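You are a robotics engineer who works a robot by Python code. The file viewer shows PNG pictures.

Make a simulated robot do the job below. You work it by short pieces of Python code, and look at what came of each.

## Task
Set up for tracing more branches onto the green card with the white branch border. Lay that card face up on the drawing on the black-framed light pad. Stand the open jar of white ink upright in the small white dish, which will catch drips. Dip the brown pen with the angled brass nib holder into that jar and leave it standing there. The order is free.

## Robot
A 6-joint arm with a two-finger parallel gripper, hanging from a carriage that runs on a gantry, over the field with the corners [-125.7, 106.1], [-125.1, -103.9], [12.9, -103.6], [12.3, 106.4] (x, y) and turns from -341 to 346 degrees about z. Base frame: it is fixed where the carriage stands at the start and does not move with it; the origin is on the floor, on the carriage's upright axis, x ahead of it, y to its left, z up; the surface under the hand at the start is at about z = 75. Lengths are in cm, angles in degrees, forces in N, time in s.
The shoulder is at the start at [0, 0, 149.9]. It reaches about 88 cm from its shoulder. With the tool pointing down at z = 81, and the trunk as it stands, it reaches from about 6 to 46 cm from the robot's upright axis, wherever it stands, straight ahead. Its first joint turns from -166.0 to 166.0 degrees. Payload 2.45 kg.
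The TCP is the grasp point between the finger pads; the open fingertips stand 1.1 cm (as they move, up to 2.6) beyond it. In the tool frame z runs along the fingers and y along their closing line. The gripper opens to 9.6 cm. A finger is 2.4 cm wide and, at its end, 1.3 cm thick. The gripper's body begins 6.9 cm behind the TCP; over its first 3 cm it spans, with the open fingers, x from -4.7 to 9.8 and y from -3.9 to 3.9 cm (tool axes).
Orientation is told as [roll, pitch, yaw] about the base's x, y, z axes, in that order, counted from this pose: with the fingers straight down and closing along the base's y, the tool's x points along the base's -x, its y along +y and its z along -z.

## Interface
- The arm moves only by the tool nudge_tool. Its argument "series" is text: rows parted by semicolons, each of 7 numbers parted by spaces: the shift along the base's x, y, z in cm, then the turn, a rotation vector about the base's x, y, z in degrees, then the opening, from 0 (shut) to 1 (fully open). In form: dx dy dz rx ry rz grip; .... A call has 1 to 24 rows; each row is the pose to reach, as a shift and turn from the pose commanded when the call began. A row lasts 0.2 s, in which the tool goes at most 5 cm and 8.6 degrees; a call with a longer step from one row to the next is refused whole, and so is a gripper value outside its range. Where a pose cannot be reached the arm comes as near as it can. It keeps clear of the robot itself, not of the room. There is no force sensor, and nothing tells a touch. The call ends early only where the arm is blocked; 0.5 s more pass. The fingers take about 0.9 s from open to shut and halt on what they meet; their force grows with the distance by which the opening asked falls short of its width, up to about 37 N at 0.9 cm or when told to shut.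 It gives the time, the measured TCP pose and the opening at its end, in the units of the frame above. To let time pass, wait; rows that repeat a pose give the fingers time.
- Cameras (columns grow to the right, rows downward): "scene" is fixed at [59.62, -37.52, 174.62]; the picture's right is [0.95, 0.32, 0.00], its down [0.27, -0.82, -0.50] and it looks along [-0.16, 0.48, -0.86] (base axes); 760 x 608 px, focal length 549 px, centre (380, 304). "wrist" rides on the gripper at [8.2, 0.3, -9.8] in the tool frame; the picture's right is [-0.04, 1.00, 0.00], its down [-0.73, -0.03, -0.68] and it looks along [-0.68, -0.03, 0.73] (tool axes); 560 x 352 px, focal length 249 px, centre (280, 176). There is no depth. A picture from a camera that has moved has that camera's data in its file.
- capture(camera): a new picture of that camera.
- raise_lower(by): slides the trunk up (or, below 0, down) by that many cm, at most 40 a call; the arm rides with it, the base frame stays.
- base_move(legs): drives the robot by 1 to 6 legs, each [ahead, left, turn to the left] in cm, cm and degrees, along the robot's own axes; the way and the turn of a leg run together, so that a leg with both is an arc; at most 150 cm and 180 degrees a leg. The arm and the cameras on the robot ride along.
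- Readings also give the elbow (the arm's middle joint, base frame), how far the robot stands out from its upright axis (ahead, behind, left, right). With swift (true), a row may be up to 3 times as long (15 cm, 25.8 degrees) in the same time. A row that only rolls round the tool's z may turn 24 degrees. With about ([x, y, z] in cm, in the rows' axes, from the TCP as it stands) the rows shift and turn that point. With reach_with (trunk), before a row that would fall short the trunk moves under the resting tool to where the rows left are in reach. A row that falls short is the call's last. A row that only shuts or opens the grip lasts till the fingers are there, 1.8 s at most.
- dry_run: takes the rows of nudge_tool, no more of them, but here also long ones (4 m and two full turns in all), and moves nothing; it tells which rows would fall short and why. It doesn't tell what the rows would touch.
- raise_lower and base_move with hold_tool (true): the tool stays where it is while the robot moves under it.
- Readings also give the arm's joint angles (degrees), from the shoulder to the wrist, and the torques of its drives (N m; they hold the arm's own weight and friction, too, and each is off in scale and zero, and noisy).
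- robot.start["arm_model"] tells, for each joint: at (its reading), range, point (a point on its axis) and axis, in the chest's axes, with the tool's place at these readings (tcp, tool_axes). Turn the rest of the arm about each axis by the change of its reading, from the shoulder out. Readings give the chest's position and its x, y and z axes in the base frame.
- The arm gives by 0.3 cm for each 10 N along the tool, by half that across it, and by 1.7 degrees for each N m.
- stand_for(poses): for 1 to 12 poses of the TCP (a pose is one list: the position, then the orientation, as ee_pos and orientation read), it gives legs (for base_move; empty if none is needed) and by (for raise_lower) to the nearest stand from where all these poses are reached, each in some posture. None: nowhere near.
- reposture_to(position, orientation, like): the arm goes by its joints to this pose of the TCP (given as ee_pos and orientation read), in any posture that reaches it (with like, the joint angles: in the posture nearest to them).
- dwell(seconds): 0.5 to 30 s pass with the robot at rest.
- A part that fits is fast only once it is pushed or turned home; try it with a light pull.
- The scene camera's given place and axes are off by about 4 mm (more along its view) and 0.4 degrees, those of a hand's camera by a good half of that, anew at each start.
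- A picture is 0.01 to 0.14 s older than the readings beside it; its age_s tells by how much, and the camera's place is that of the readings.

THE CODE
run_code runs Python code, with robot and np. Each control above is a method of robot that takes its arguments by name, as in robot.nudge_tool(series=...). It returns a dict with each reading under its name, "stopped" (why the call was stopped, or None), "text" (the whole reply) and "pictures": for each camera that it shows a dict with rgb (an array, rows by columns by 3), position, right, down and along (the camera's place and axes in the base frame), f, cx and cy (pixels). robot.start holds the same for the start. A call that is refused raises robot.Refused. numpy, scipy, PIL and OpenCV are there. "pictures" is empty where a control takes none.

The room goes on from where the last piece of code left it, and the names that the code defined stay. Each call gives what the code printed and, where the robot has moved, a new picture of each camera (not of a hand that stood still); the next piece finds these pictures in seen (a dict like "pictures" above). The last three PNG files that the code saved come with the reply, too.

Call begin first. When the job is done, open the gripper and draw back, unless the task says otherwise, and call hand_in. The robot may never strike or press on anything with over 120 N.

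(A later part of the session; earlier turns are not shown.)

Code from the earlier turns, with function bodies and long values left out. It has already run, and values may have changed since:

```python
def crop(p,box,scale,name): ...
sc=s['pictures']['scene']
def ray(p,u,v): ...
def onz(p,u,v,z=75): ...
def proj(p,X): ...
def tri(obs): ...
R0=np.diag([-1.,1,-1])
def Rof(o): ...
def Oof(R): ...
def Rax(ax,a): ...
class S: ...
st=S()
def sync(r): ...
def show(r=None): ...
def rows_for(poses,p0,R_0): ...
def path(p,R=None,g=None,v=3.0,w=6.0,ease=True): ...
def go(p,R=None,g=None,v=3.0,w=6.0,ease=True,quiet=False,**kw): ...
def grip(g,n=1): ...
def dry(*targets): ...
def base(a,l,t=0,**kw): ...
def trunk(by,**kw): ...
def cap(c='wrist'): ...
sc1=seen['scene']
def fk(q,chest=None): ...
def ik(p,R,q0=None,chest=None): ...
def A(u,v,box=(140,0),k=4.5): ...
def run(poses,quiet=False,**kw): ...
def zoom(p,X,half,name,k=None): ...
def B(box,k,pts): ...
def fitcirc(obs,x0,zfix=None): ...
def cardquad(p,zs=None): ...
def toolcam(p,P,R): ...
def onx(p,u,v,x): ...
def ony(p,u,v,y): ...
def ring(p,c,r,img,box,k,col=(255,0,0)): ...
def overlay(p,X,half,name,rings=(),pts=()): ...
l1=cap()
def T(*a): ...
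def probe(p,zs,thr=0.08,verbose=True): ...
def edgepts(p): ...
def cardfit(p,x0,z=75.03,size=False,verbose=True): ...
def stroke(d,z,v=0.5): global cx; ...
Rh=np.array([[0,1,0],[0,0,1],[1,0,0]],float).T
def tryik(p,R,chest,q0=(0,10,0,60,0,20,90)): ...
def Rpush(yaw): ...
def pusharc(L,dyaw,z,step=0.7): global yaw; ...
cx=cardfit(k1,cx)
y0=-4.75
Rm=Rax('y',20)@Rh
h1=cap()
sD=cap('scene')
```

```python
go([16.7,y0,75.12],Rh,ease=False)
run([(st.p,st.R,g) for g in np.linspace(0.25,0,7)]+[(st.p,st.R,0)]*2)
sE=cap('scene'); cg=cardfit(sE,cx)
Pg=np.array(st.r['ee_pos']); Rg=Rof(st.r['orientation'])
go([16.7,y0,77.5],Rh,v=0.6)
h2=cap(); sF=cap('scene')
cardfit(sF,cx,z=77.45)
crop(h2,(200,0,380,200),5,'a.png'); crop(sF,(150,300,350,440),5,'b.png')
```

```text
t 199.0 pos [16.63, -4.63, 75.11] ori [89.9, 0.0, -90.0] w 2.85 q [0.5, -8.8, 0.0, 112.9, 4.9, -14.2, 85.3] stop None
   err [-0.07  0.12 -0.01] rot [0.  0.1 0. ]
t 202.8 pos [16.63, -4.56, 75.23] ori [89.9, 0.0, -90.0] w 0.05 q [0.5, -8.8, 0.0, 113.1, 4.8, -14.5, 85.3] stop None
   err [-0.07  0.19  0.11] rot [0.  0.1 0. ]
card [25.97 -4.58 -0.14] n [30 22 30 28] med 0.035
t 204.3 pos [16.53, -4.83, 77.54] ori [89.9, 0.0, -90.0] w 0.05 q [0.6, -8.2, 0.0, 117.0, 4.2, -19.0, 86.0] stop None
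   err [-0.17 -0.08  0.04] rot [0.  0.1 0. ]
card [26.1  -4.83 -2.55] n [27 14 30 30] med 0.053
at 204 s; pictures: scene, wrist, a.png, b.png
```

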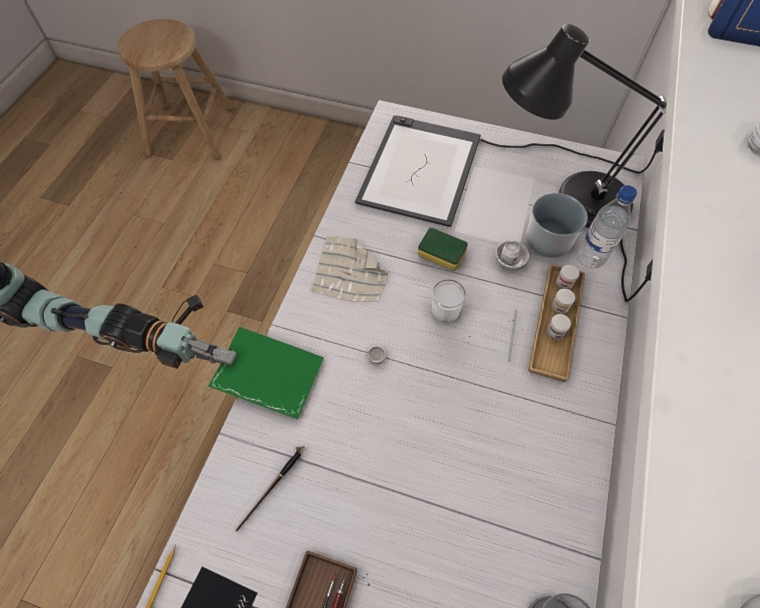

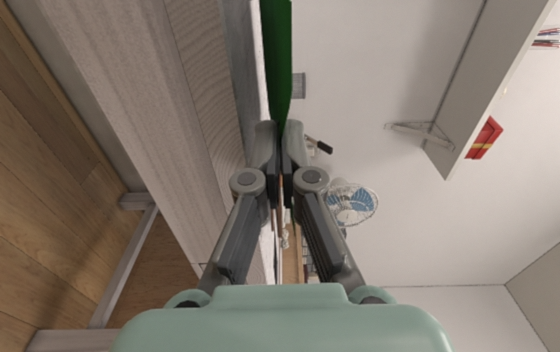

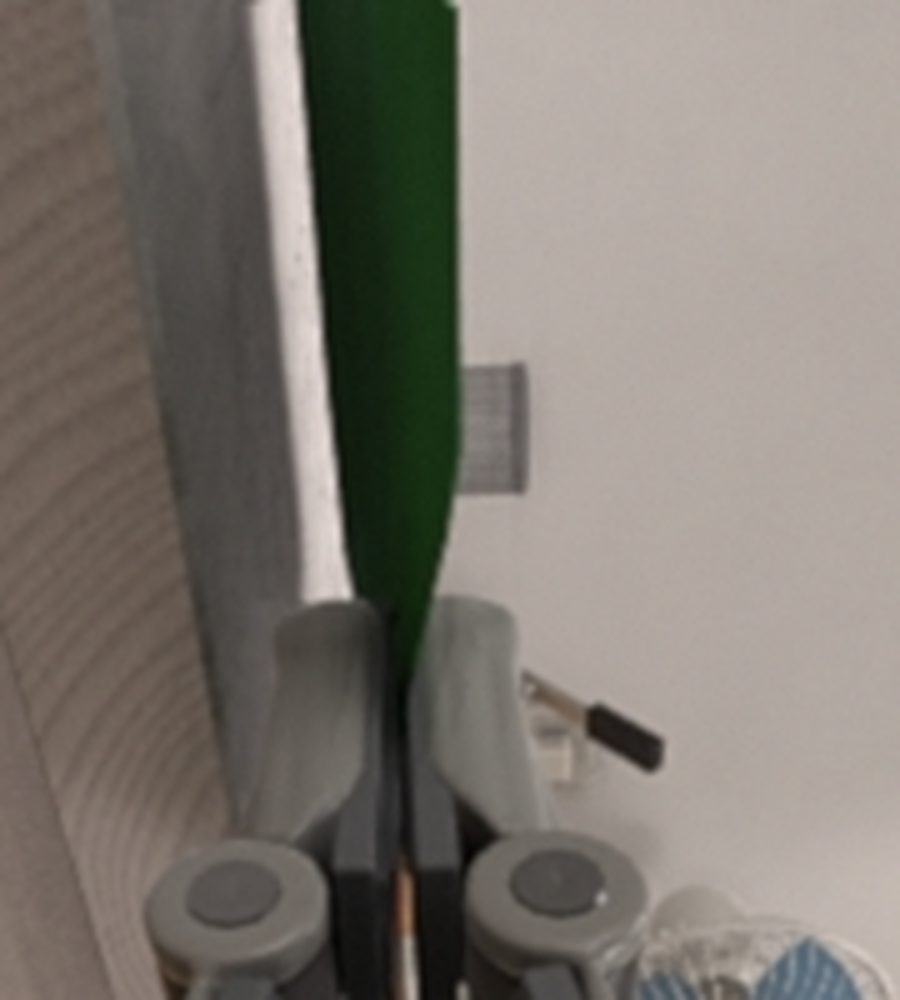

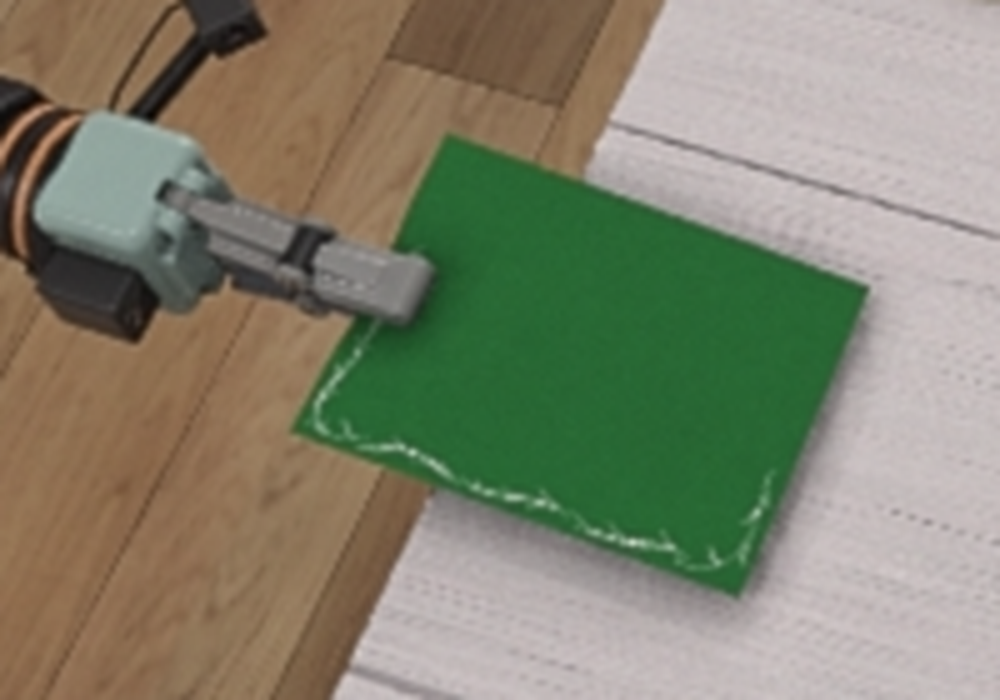

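```python
go([16.7,y0,82],Rh,v=1.2)
trunk(18)
Rp=lambda yw,pit: Rax('z',yw)@Rax('y',pit)@Rh
go([17,y0,94],Rp(0,15),v=1.5,w=3)
base(19,4.5)
print(st.r['chest position'])
dry(([32,22,94],Rp(45,15)),([19,44,92],Rp(90,15)))
crop(cap('scene'),(200,280,450,460),4,'a.png')
```

```text
t 205.9 pos [16.59, -4.76, 82.01] ori [89.9, 0.0, -90.0] w 0.05 q [0.6, -5.9, 0.0, 123.6, 2.9, -27.9, 87.5] stop None
   err [-0.11 -0.01  0.01] rot [0.  0.1 0. ]
t 208.7 pos [16.71, -4.71, 99.85] ori [89.9, 0.0, -90.0] w 0.05 q [0.6, -5.8, 0.0, 123.8, 2.8, -28.2, 87.5] stop None
[-33.95, -4.06, 124.54]
t 210.4 pos [16.94, -4.8, 94.16] ori [75.5, 0.0, -89.8] w 0.05 q [0.6, -4.3, 0.0, 121.8, 2.0, -42.1, 88.2] stop None
   err [-0.06 -0.05  0.16] rot [ 0.  -0.5  0.2]
t 212.2 pos [36.21, -0.38, 94.22] ori [75.4, 0.0, -89.8] w 0.05 q [0.6, -4.4, 0.0, 121.8, 2.0, -42.0, 88.1] stop None
[-14.99, -0.36, -0.7] [-14.84, 0.14, 124.68]
[-14.84, 0.14, 124.68]
every row is in reach
at 212 s; pictures: scene, wrist, a.png
```

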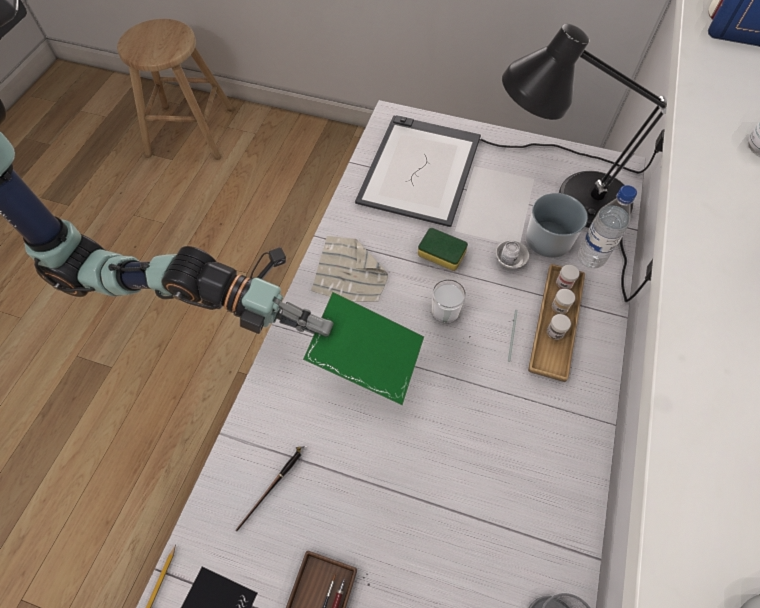

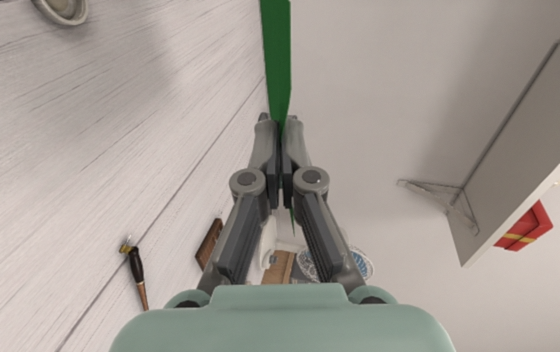

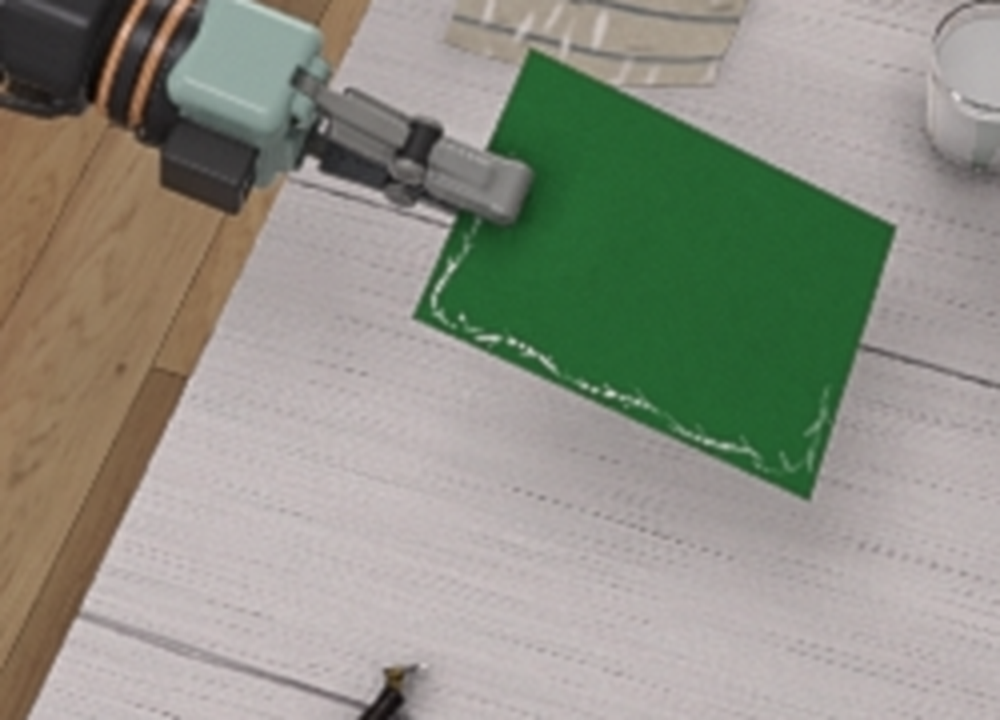

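```python
go([32,22,94],Rp(45,15),v=2.5,w=4)
go([19,44,92],Rp(92,15),v=2.5,w=4)
base(20,0)
go([39.1,46.3,88],Rp(92,15),v=1.5)
sG=cap('scene')
crop(sG,(320,90,520,290),5,'a.png')
print(st.r['text'])
```

```text
t 215.8 pos [31.99, 21.98, 93.98] ori [74.9, -0.1, -45.2] w 0.05 q [-12.7, -0.1, 0.0, 117.2, 40.9, -52.7, 52.7] stop None
   err [-0.01 -0.02 -0.02] rot [-0.14  0.   -0.2 ]
t 219.3 pos [18.98, 43.97, 92.0] ori [75.0, 0.0, 1.9] w 0.05 q [-33.6, 12.7, 0.0, 97.1, 63.4, -67.4, 29.4] stop None
   err [-0.02 -0.03  0.  ] rot [-0.  -0.  -0.1]
t 221.2 pos [38.93, 43.77, 92.0] ori [74.9, 0.0, 2.1] w 0.05 q [-33.5, 12.8, 0.0, 96.9, 63.6, -67.8, 29.2] stop None
[4.9, -0.07, -0.5] [5.1, -0.12, 124.58]
t 222.7 pos [38.96, 46.2, 87.91] ori [74.9, 0.0, 2.1] w 0.05 q [-36.2, 14.3, 0.0, 87.3, 65.8, -61.9, 22.3] stop None
   err [-0.14 -0.1  -0.09] rot [-0.1 -0.   0.1]
t: 222.7
ee_pos: [38.96, 46.2, 87.91]
orientation: [74.9, 0.0, 2.1]
grip_width: 0.05
joint angles: [-36.2, 14.3, 0.0, 87.3, 65.8, -61.9, 22.3]
joint torques: [0.16, 13.44, 0.02, 5.84, 0.72, 0.47, -0.06]
elbow: [14.95, 7.08, 91.15]
joints allow a turn about the tool's z of: [150.0, -190.0]
trunk travel left (down, up): [-19.9, 40.3]
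robot x, y, heading: [4.94, -0.07, -0.5]
stands out: [39.7, 9.6, 49.5, 9.6]
chest position: [5.15, -0.12, 124.58]
chest axes: [[1.0, -0.01, 0.0], [0.01, 1.0, 0.0], [0.0, 0.0, 1.0]]
at 223 s; pictures: scene, wrist, a.png
```

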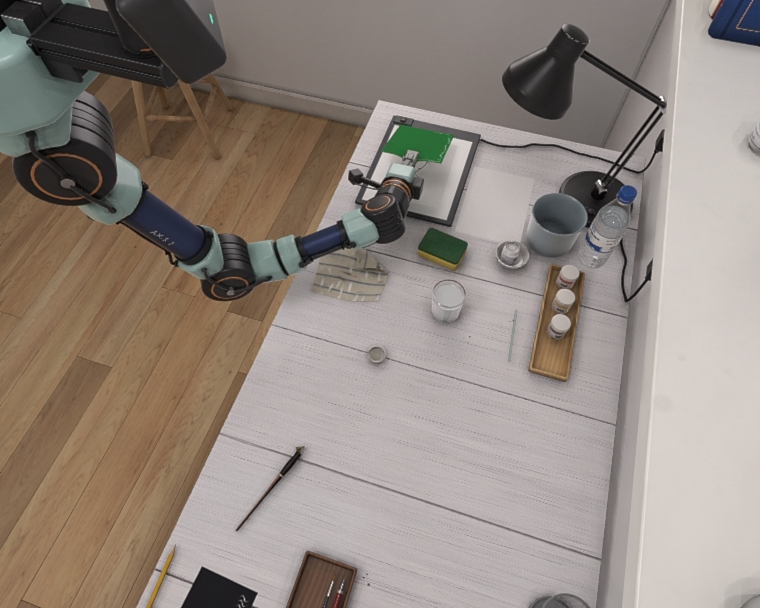

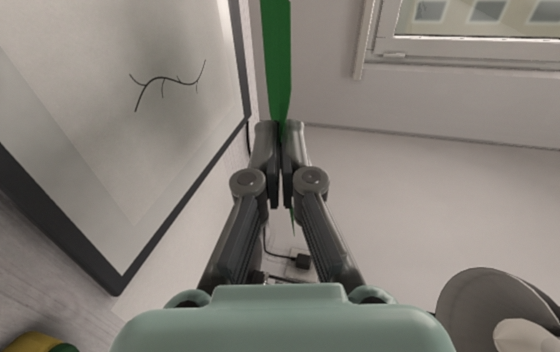

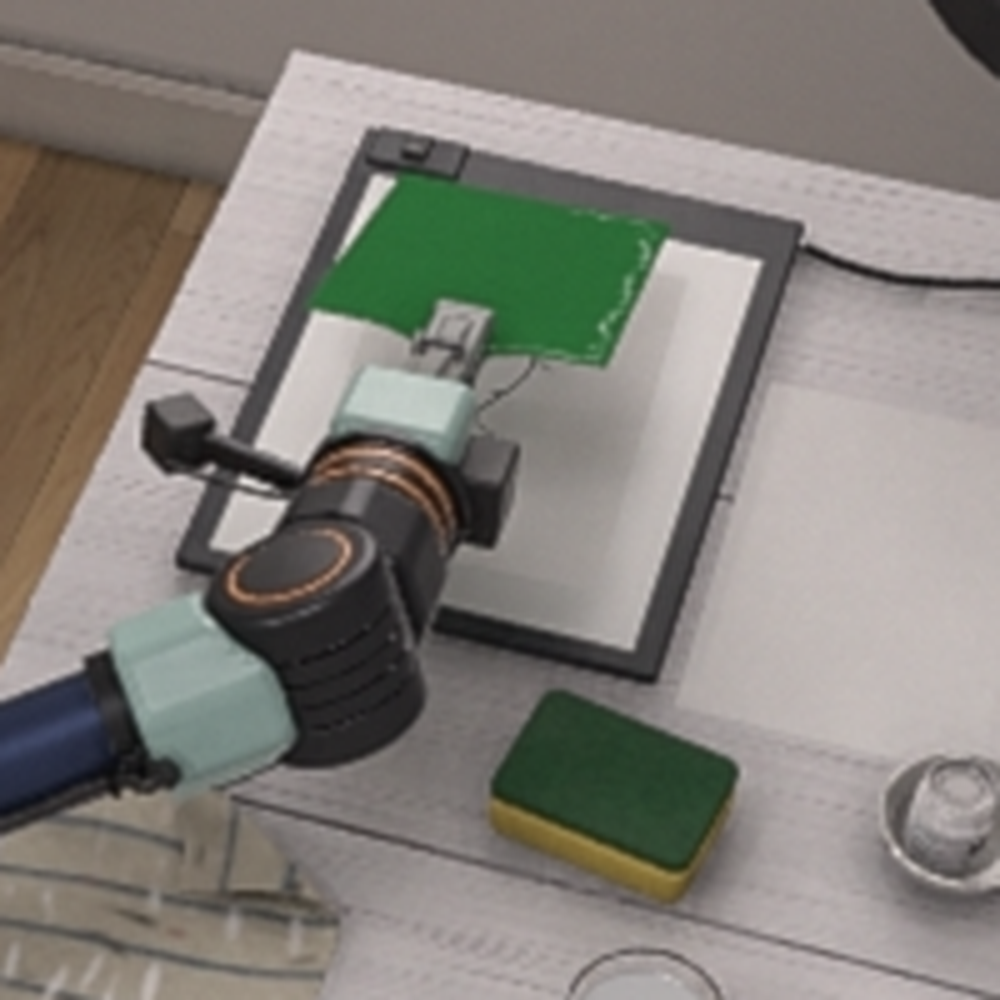

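```python
def tcpE(E,R,w): return np.array(E,float)+R[:,1]*w/2-R[:,2]*0.4
YW=92.3
R1=Rp(YW,18)
go(tcpE([39.0,48.0,84.5],R1,0),R1,v=1.0)
m0=cap()
go(tcpE([39.0,47.15,80.5],R1,0),R1,v=0.6)
m1=cap(); sH=cap('scene')
crop(sH,(320,90,520,290),5,'a.png'); crop(m1,(100,0,380,300),3.5,'b.png')
print([onz(sH,*q,76.05) for q in [(403,135),(455,143)]])
```

```text
t 224.2 pos [38.93, 47.56, 84.44] ori [72.0, -0.1, 2.3] w 0.05 q [-38.0, 15.8, 0.0, 80.9, 64.6, -59.4, 19.3] stop None
   err [-0.09 -0.06 -0.18] rot [ 0.  -0.1  0. ]
t 226.3 pos [39.02, 46.71, 80.62] ori [72.1, 0.0, 2.3] w 0.05 q [-37.2, 15.3, 0.0, 74.1, 69.0, -57.3, 11.1] stop None
   err [ 0.   -0.06 -0.  ] rot [0.1 0.  0. ]
[array([31.49, 65.69, 76.05]), array([44.69, 67.1 , 76.05])]
at 226 s; pictures: scene, wrist, a.png, b.png
```

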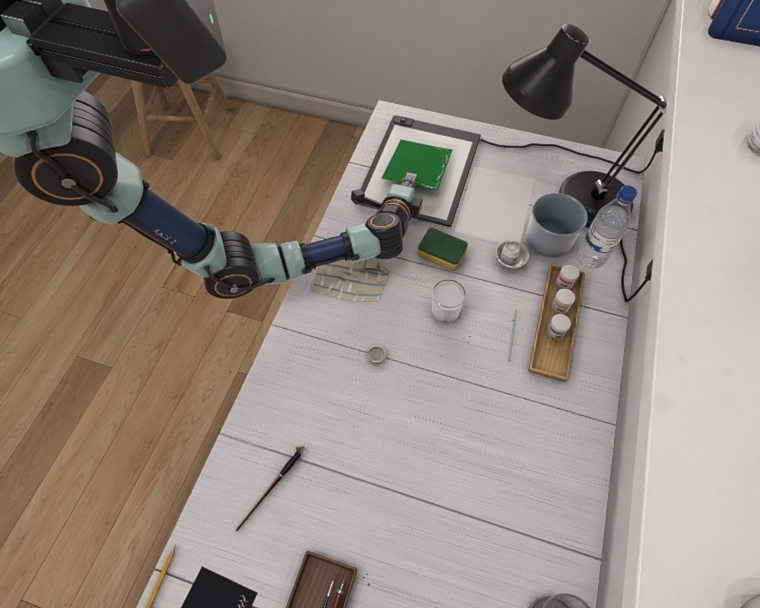

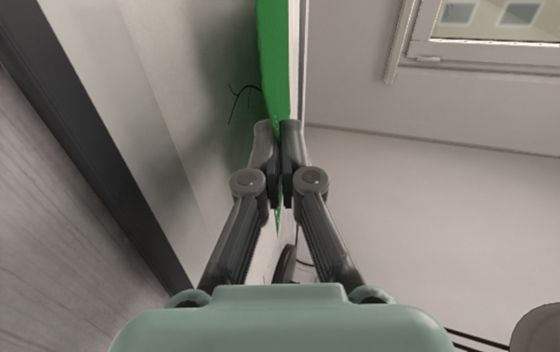

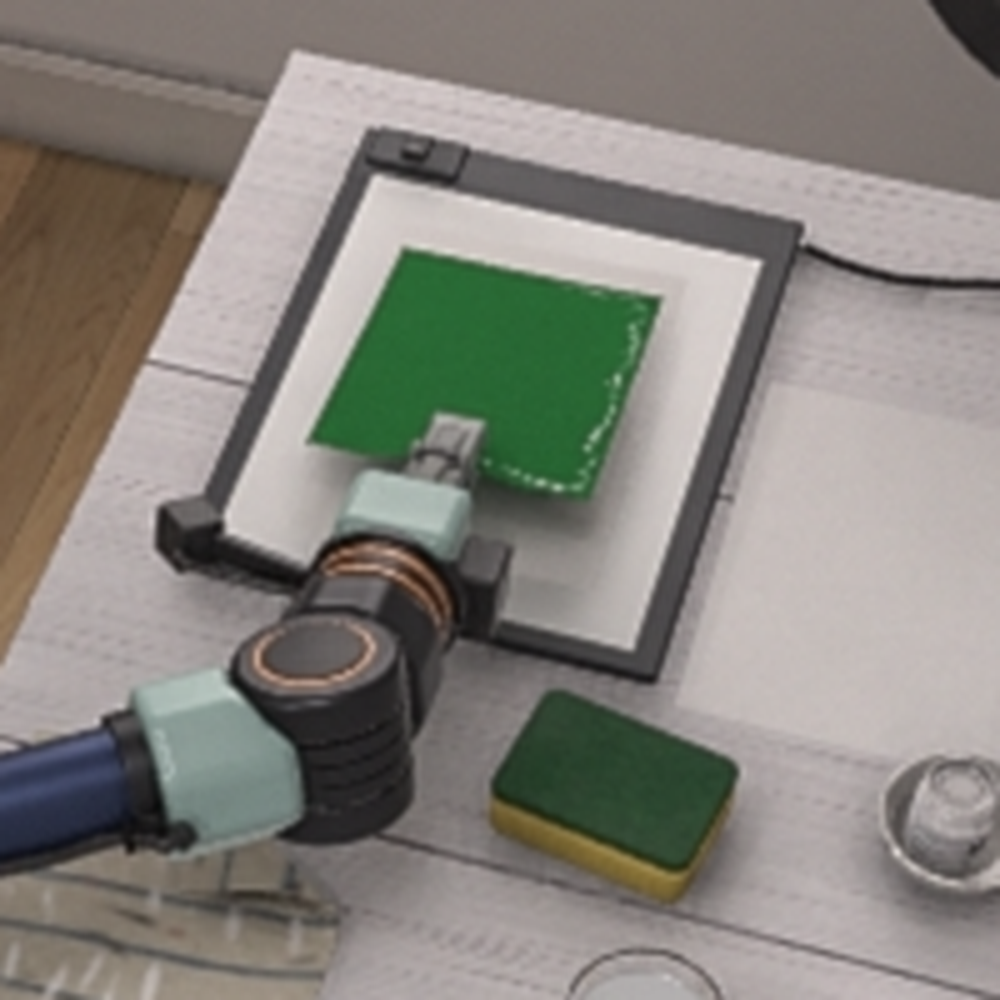

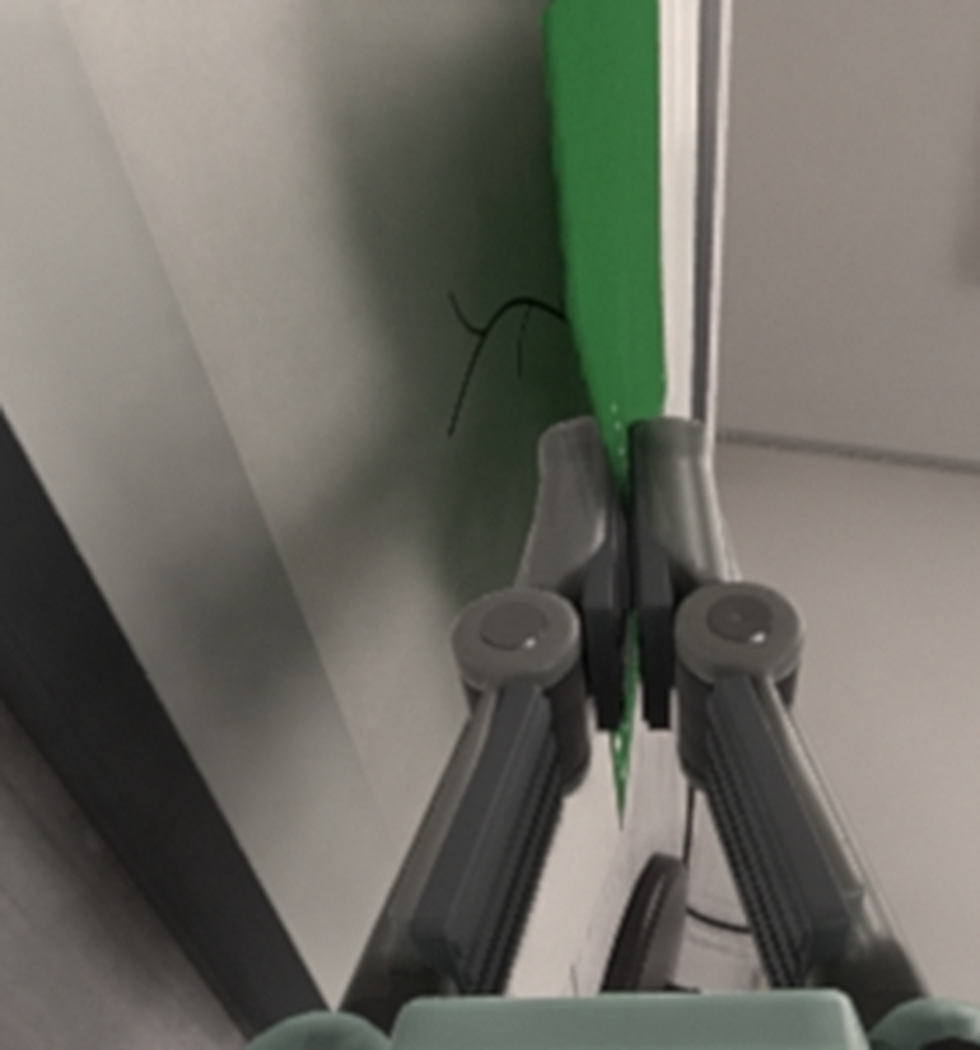

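```python
def S5(u,v,z=76.05): return onz(sH,320+u/5,90+v/5,z)
print('card far',S5(403,248),S5(663,297))
im=sc1['rgb'][110:230,350:490].astype(float).mean(2)
im=np.clip((im-185)*7,0,255).astype(np.uint8)
crop(im,(0,0,140,120),7,'a.png')
print([ (proj(sc1,onz(l1,u/2.2,v/2.2,76.05))-[350,110])*7 for u,v in [(405,161),(819,127),(782,357),(474,376)]])
print([ onz(l1,u/2.2,v/2.2,76.05) for u,v in [(405,161),(819,127),(782,357),(474,376)]])
print('branch in m1',onz(m1,100+449/3.5,437/3.5,76.05))
```

```text
card far [31.4  63.94 76.05] [44.67 64.75 76.05]
[array([199.22, 594.05]), array([359.77, 167.68]), array([759.28, 248.24]), array([628.53, 693.14])]
[array([31.87, 44.93, 76.05]), array([30.99, 65.91, 76.05]), array([45.72, 66.53, 76.05]), array([46.67, 45.33, 76.05])]
branch in m1 [39.19 50.03 76.05]
at 226 s; pictures: a.png
```

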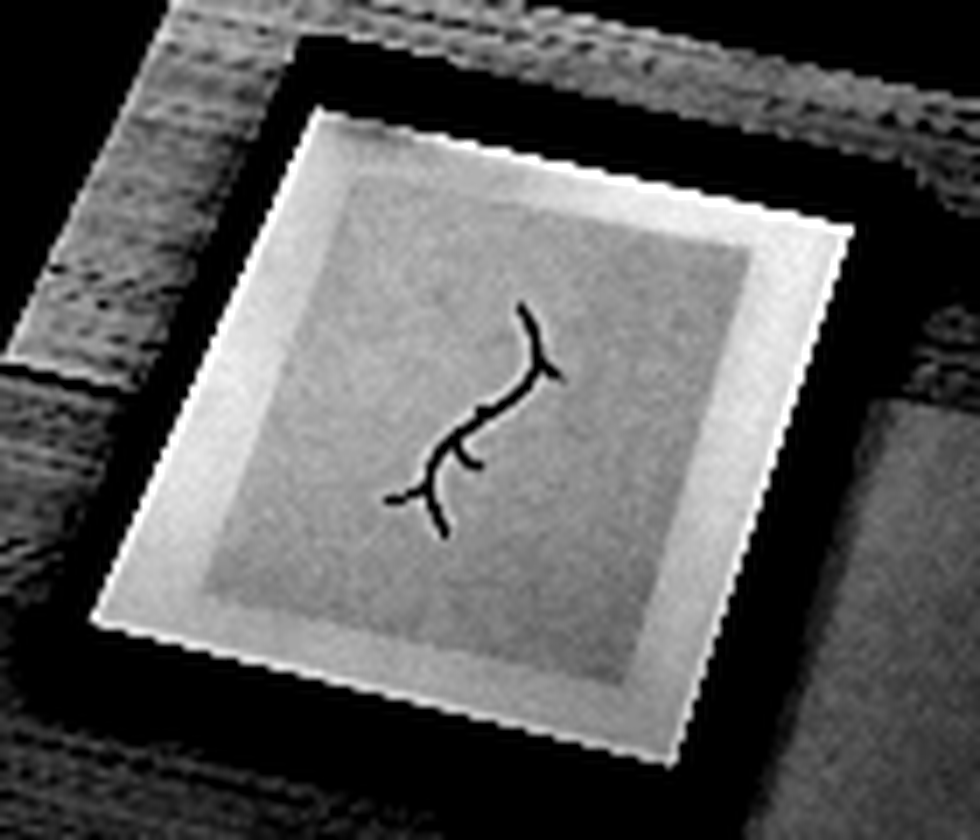

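```python
E0=np.array([39.05,47.15,80.5])
run([(tcpE(E0,R1,w),R1,w/9.6) for w in (0.5,1.0,1.5,2.0,2.5,3.0,3.0)])
E1=np.array([39.08,46.8,78.9])
poses=[]
for t in np.linspace(0,1,13)[1:]:
    R=Rp(YW,18+27*t); poses.append((tcpE(E0+(E1-E0)*t,R,3.0),R,3.0/9.6))
robot_dry=robot.dry_run(series=rows_for(poses,st.p,st.R)); print(robot_dry['text'])
run(poses)
m2=cap(); sI=cap('scene')
crop(sI,(320,90,520,290),5,'a.png'); crop(m2,(130,0,410,300),3.5,'b.png')
```

```text
t 227.8 pos [39.01, 47.28, 81.91] ori [72.0, 0.0, 2.2] w 3.0 q [-37.7, 15.5, 0.0, 76.4, 67.2, -57.8, 14.1] stop None
   err [-0.04  0.05 -0.14] rot [ 0.   0.  -0.1]
every row is in reach
t 230.8 pos [39.04, 47.63, 80.2] ori [44.9, 0.1, 2.1] w 3.0 q [-43.3, 22.0, 0.0, 80.1, 34.2, -72.5, 38.9] stop None
   err [-0.01  0.05 -0.04] rot [-0.1  0.1 -0.2]
at 231 s; pictures: scene, wrist, a.png, b.png
```

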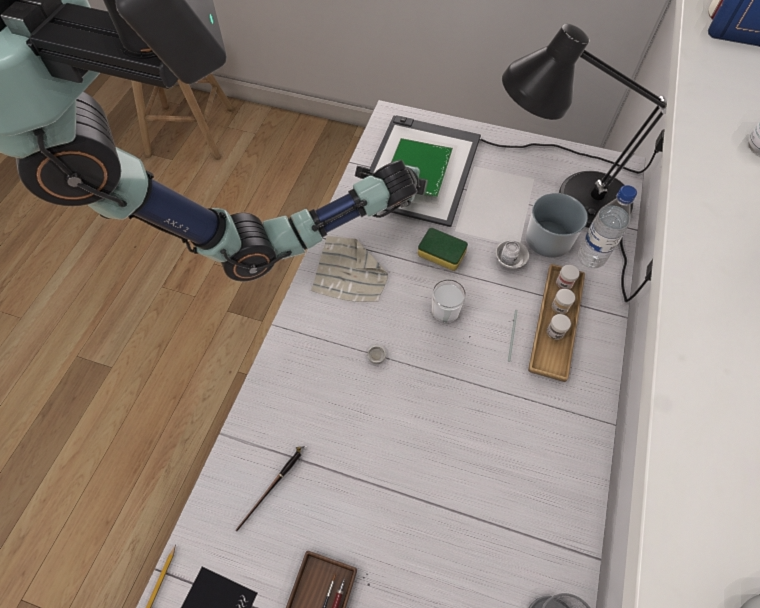

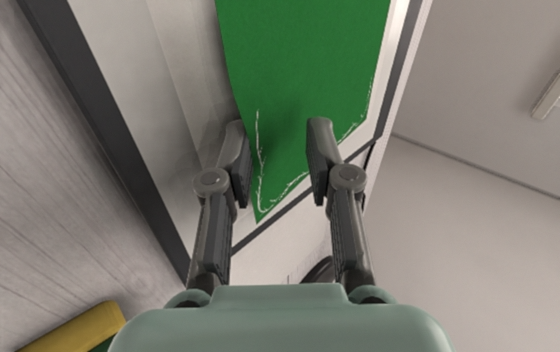

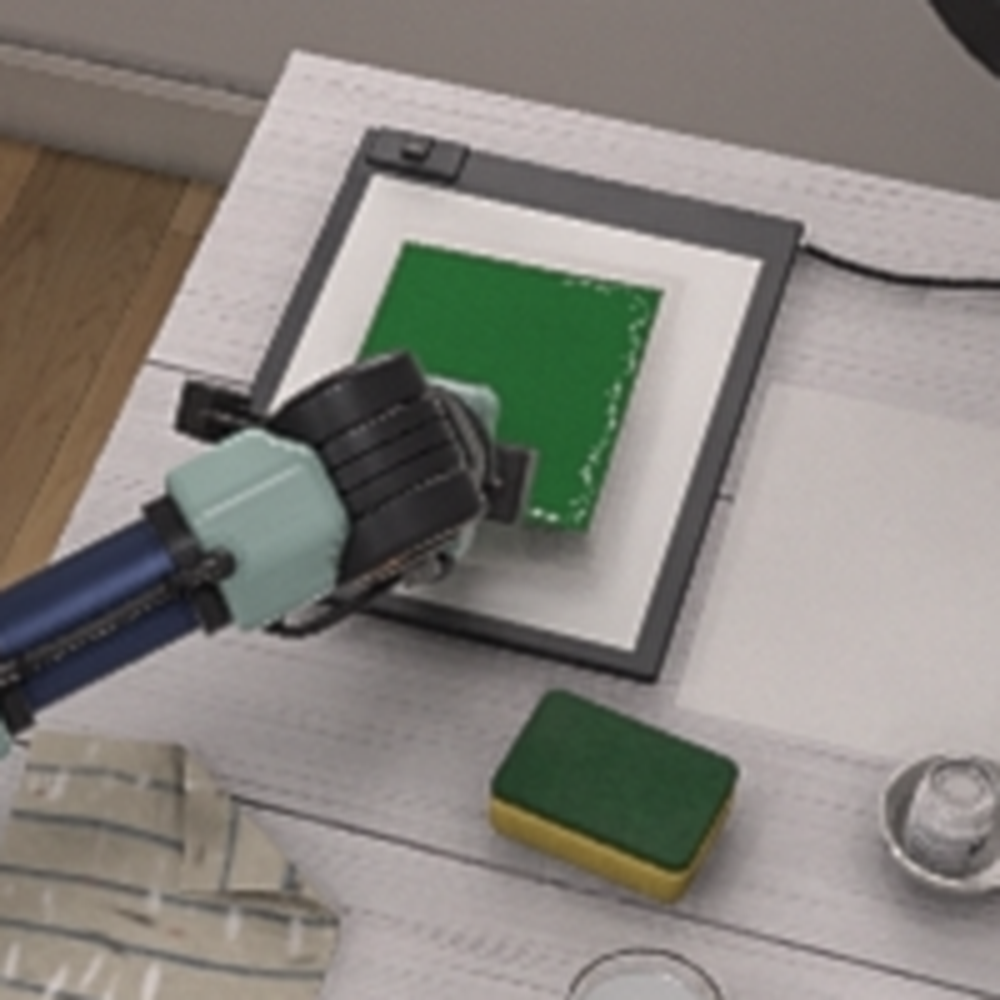

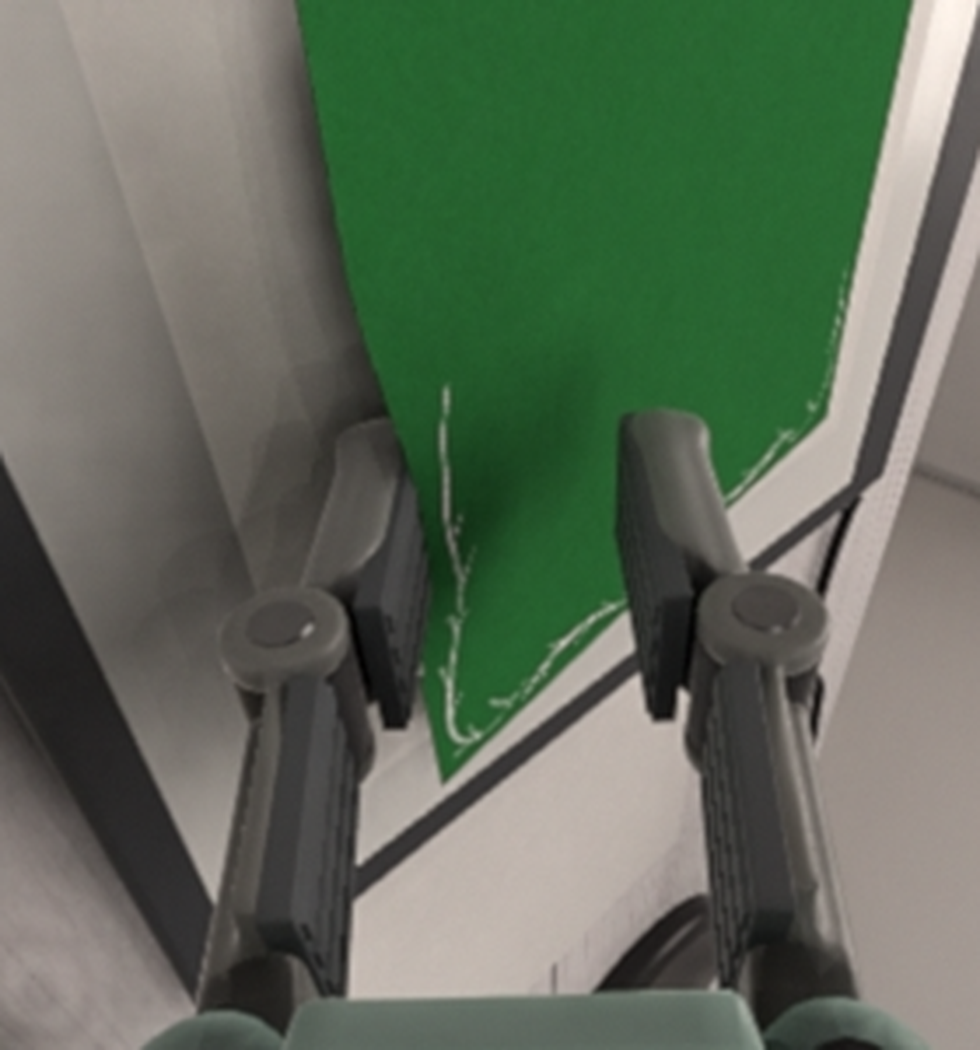

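```python
p0=st.p.copy()
go(p0+[0.06,-1.4,0],v=0.3)
m3=cap()
go(p0+[0.15,-3.5,0.3],v=0.5)
go(p0+[0.2,-5,6],v=1.2)
m4=cap(); sJ=cap('scene')
crop(m3,(130,0,410,300),3,'a.png'); crop(sJ,(320,90,520,290),5,'b.png')
cardfit(sJ,[38.8,55.7,92.5],z=76.1)
```

```text
t 232.7 pos [39.14, 46.1, 80.07] ori [45.1, 0.1, 2.1] w 3.0 q [-42.0, 20.2, 0.0, 82.7, 34.8, -73.7, 38.2] stop None
   err [ 0.03 -0.08 -0.17] rot [ 0.1  0.1 -0.2]
t 234.2 pos [39.23, 44.12, 80.48] ori [45.1, 0.0, 2.1] w 3.0 q [-39.9, 18.2, 0.0, 86.3, 35.5, -76.2, 37.4] stop None
   err [ 0.03  0.04 -0.06] rot [ 0.1  0.  -0.2]
t 235.9 pos [39.2, 42.6, 86.13] ori [45.1, 0.0, 2.1] w 3.0 q [-38.5, 18.8, 0.0, 96.4, 35.1, -85.7, 42.5] stop None
   err [-0.05  0.02 -0.11] rot [ 0.1  0.  -0.2]
card [38.32 55.95 92.54] n [ 0  0  0 13] med 0.018
at 236 s; pictures: scene, wrist, a.png, b.png
```

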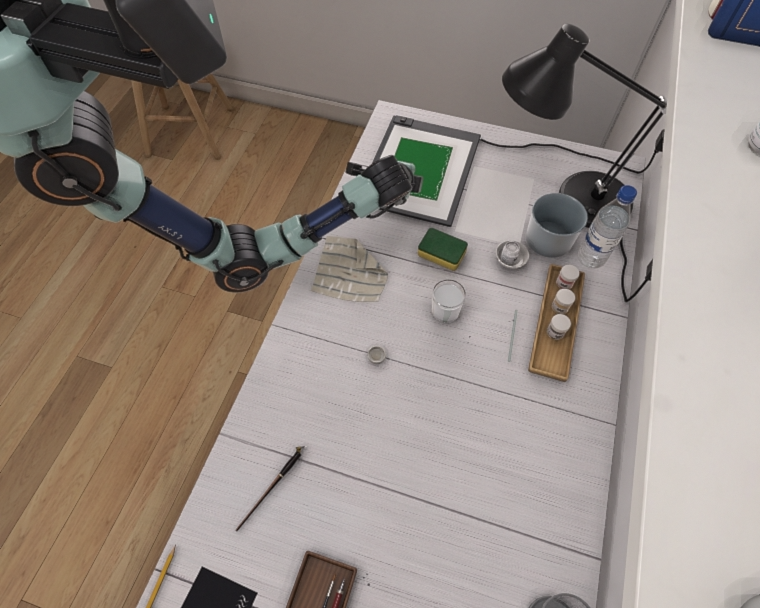

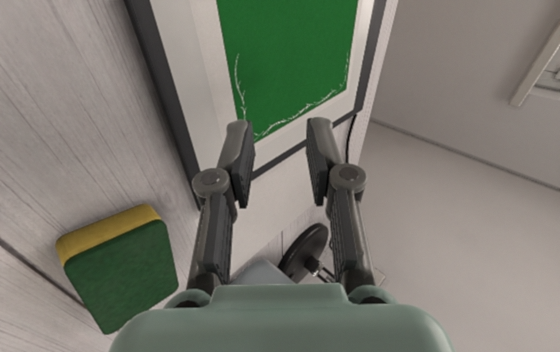

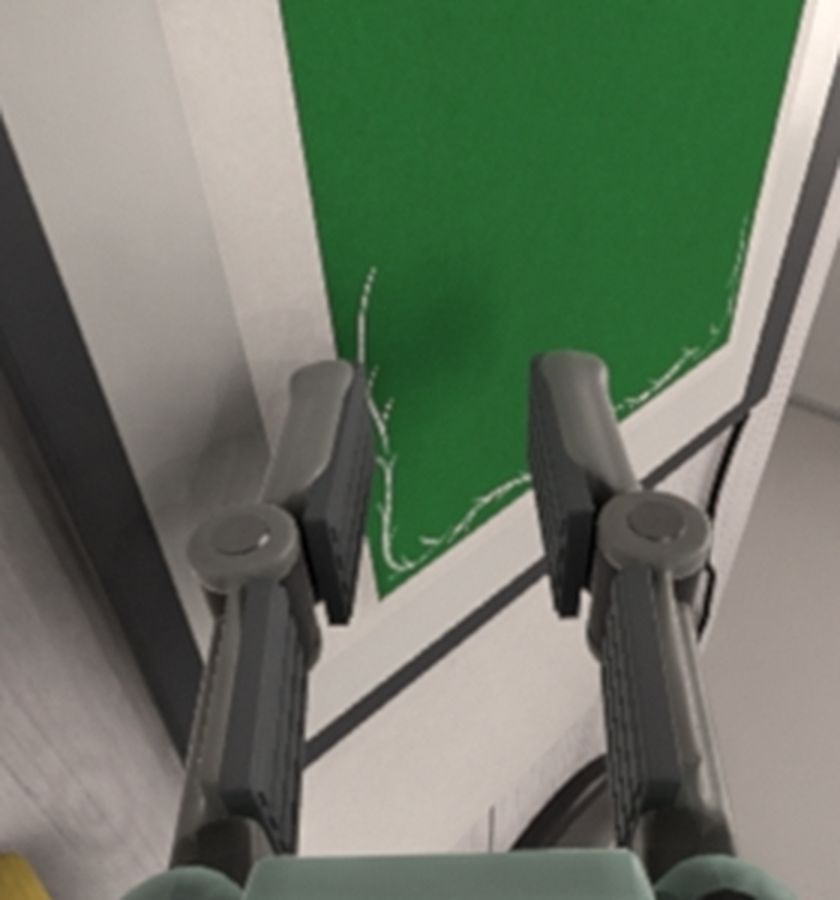

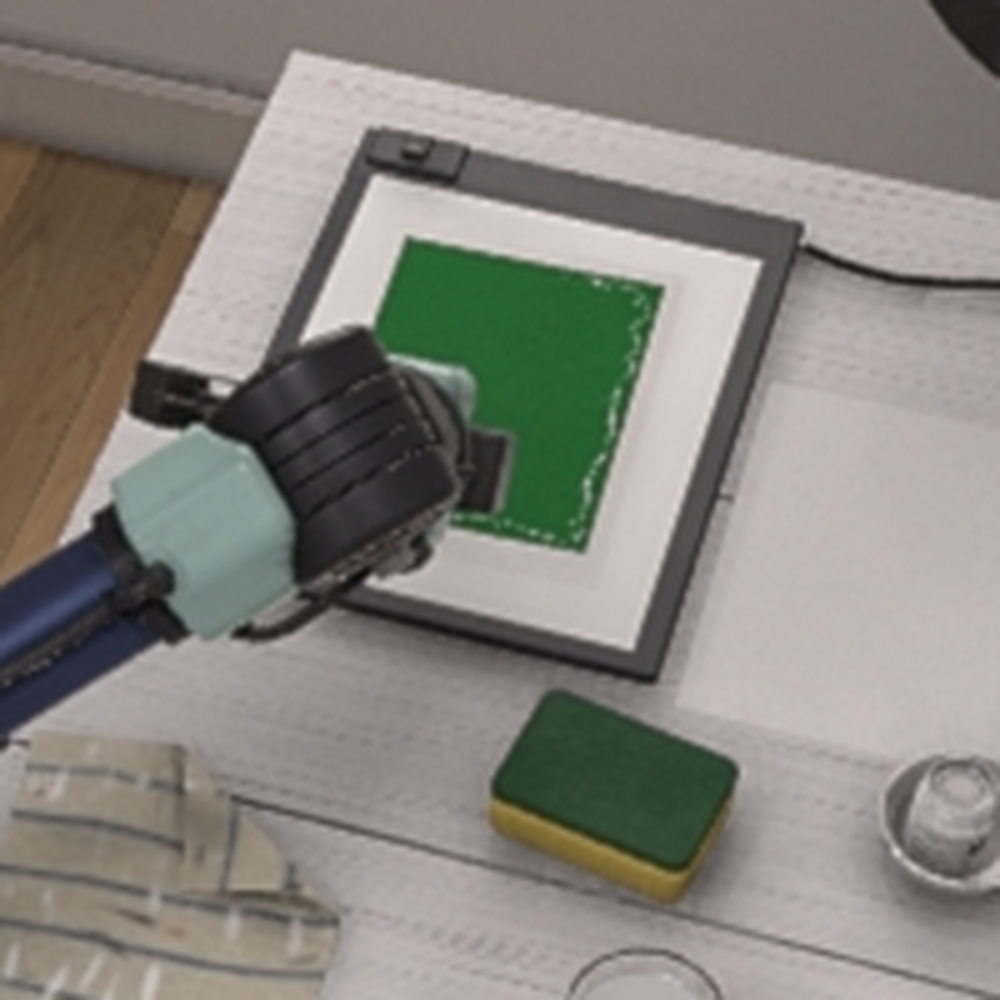

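```python
go([39.2,38,93],Rp(YW,55),g=0.5)
trunk(15)
AL=55
def Rgr(h,al=AL): return Rax('z',h)@Rax('y',-al)@Rax('z',180)@R0
def Rfin(h,al=AL): return Rax('z',h)@Rax('y',-(90-al))@R0
def tryik2(p,R,chest):
    best=[]
    for q in [(0,10,0,80,j5,-50,j7) for j5 in (-60,0,60) for j7 in (-150,0,150)]:
        qq,e=ik(np.array(p,float),R,q,chest)
        if e<0.05 and not any(np.abs(qq-b).max()<2 for b in best): best.append(qq)
    for b in best: pts=fk(b,chest)[2]; print('   ',b.round(0),'elbow',pts[3].round(0),'wrist',pts[5].round(0))
    if not best: print('    none')
for ch in [(0,-60,132),(-5,-45,132),(5,-70,132),(-5,-30,132)]:
    print(ch); tryik2([34.8,-24.5,77.3],Rgr(71.5),ch)
for ch in [(10,10,135),(10,20,135)]:
    print(ch); tryik2([64.3,36,86],Rfin(45),ch)
```

```text
t 237.2 pos [39.08, 37.89, 92.92] ori [35.2, 0.1, 2.1] w 4.81 q [-36.7, 23.8, 0.0, 107.6, 30.1, -107.5, 49.5] stop None
   err [-0.12 -0.11 -0.08] rot [ 0.2   0.11 -0.2 ]
t 239.6 pos [39.12, 37.95, 107.84] ori [35.1, 0.2, 2.1] w 4.81 q [-36.6, 23.9, 0.0, 107.6, 30.2, -107.6, 49.4] stop None
[5.12, -0.23, 139.54]
(0, -60, 132)
    [-32.   1.   0.  83.  46. -46. 120.] elbow [  4. -58.  97.] wrist [ 29. -42.  90.]
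(-5, -45, 132)
    [ -6.   1.   0.  83.  54. -67.  99.] elbow [ -1. -45.  97.] wrist [ 29. -42.  90.]
(5, -70, 132)
    [-50.   6.   0.  77.  32. -35. 140.] elbow [ 10. -64.  97.] wrist [ 29. -42.  90.]
(-5, -30, 132)
    [ 19.   4.   0.  80.  55. -87.  85.] elbow [  1. -32.  97.] wrist [ 29. -42.  90.]
(10, 10, 135)
    [-21.  24.   0.  73.  15. -65. -27.] elbow [ 27.  16. 104.] wrist [ 55.  27. 104.]
(10, 20, 135)
    [ -9.  20.   0.  80.  21. -71. -38.] elbow [ 25.  22. 103.] wrist [ 55.  27. 104.]
at 240 s; pictures: scene, wrist
```

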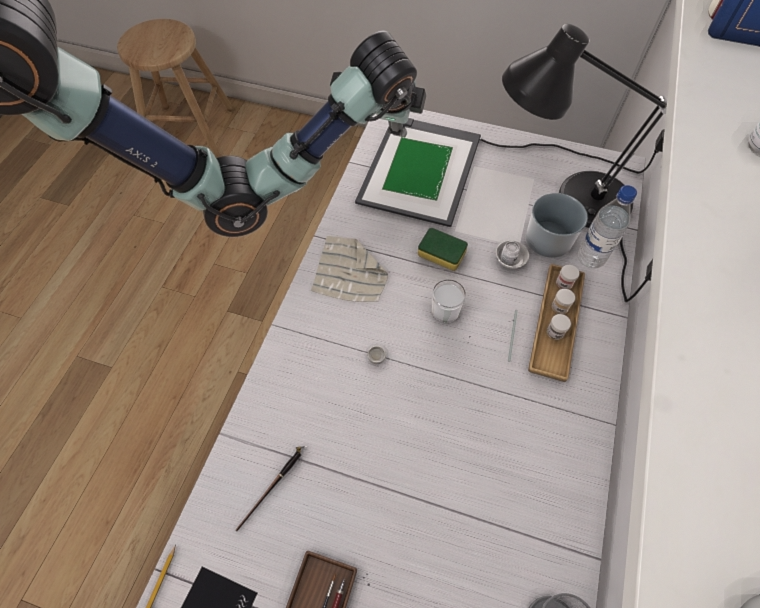

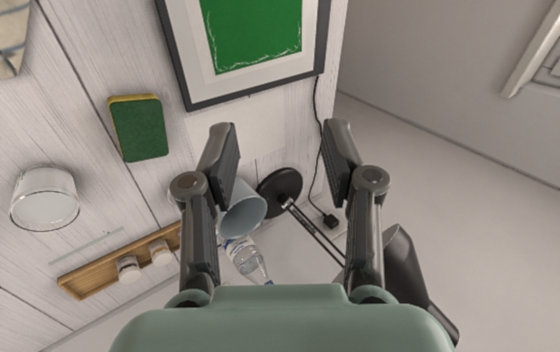

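```python
base(-8,-55)
Rq=Rgr(71.5)
go([33,-22,100],Rp(71.5,35),v=2.5)
go([34,-24,96],Rq,v=2.5,w=7,g=0.45)
trunk(-7)
go([34.2,-25.5,83],Rq,v=1.5)
n1=cap()
crop(n1,(180,0,380,300),3.5,'a.png')
```

```text
t 242.8 pos [30.58, -16.27, 107.83] ori [35.2, 0.2, 2.5] w 4.81 q [-36.6, 23.9, 0.0, 107.6, 30.2, -107.7, 49.5] stop None
[-3.0, -54.41, -0.2] [-3.48, -54.36, 139.52]
t 244.8 pos [32.76, -22.18, 99.98] ori [55.1, 0.1, -18.5] w 4.81 q [-26.6, 1.7, 0.0, 111.4, 37.7, -72.1, 46.9] stop None
   err [-0.24 -0.18 -0.02] rot [ 0.13  0.06 -0.  ]
t 248.9 pos [33.82, -24.22, 96.08] ori [0.3, 55.2, -108.3] w 4.29 q [-23.0, 0.4, 0.0, 105.2, 41.4, -68.4, 128.8] stop None
   err [-0.18 -0.22  0.08] rot [ 0.14 -0.23 -0.05]
t 250.3 pos [33.92, -24.1, 89.09] ori [0.3, 55.2, -108.2] w 4.29 q [-23.1, 0.4, 0.0, 104.8, 41.5, -68.1, 128.5] stop None
[-3.48, -54.51, 132.71]
t 251.9 pos [34.1, -25.48, 82.98] ori [-0.4, 54.8, -108.9] w 4.29 q [-20.6, -0.3, 0.0, 94.3, 46.3, -61.9, 118.3] stop None
   err [-0.1   0.02 -0.02] rot [-0.12  0.28 -0.07]
at 252 s; pictures: scene, wrist, a.png
```

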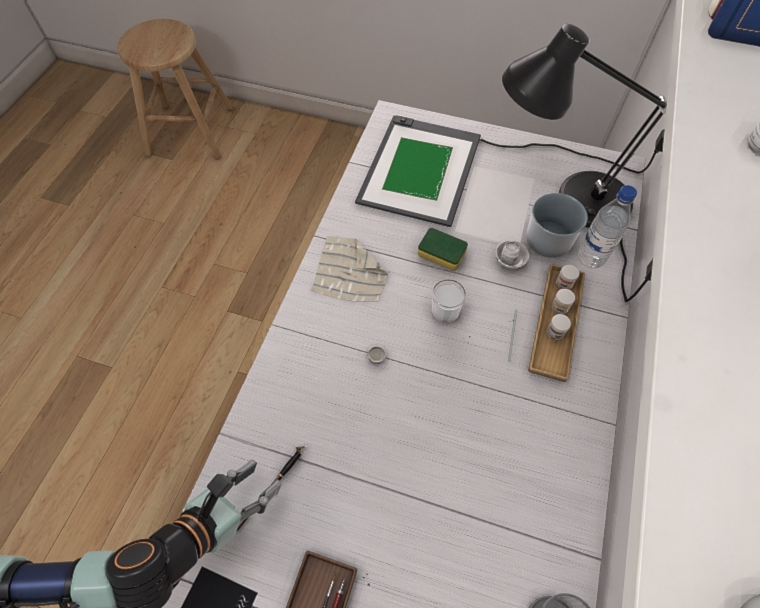

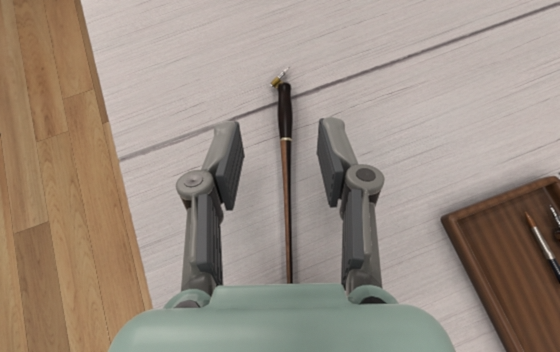

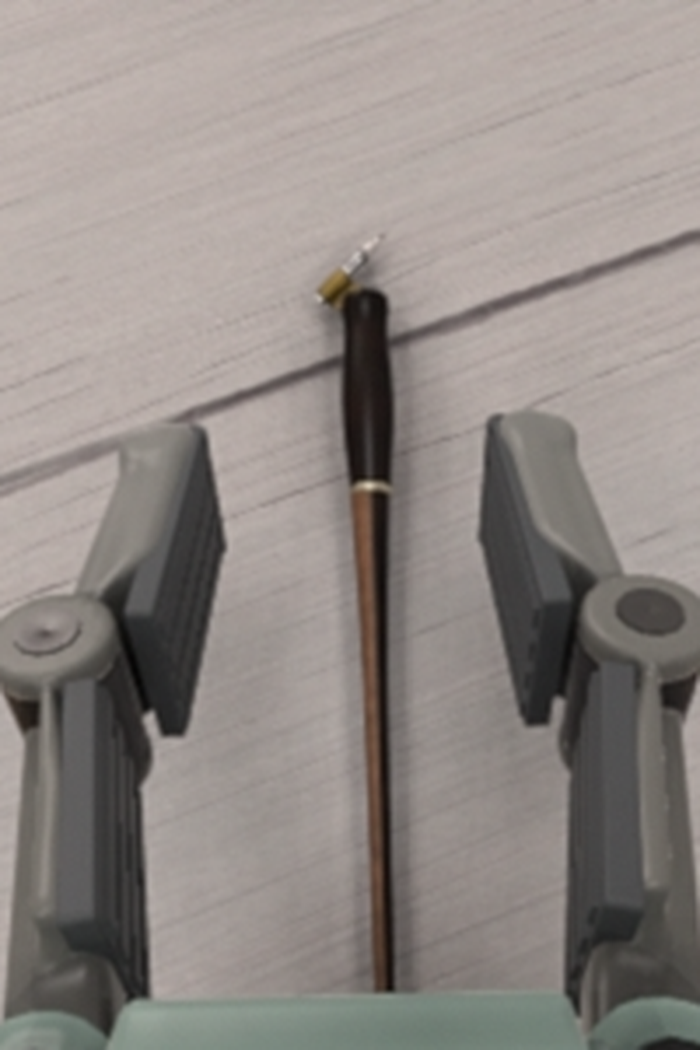

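```python
go([41,-24,81],Rq,v=1.5,g=1.0); n2=cap()
go([30,-20.5,81],Rq,v=2); n3=cap()
b2,k2=zoom(n2,[36.8,-18.5,75.6],60,'a.png'); b3,k3=zoom(n3,[36.8,-18.5,75.6],60,'b.png')
```

```text
t 253.6 pos [40.95, -24.13, 80.88] ori [-0.4, 54.8, -108.8] w 9.58 q [-19.3, 11.7, 0.0, 75.6, 49.7, -58.5, 111.6] stop None
   err [-0.05 -0.13 -0.12] rot [-0.12  0.28  0.03]
t 255.4 pos [29.99, -20.41, 80.94] ori [-0.3, 54.9, -108.8] w 9.58 q [-31.5, -2.7, 0.0, 93.0, 42.3, -51.7, 124.7] stop None
   err [-0.01  0.09 -0.06] rot [-0.04  0.2  -0.05]
a.png box (147, 77, 267, 197) k 8
b.png box (299, 68, 419, 188) k 8
at 255 s; pictures: scene, wrist, a.png, b.png
```

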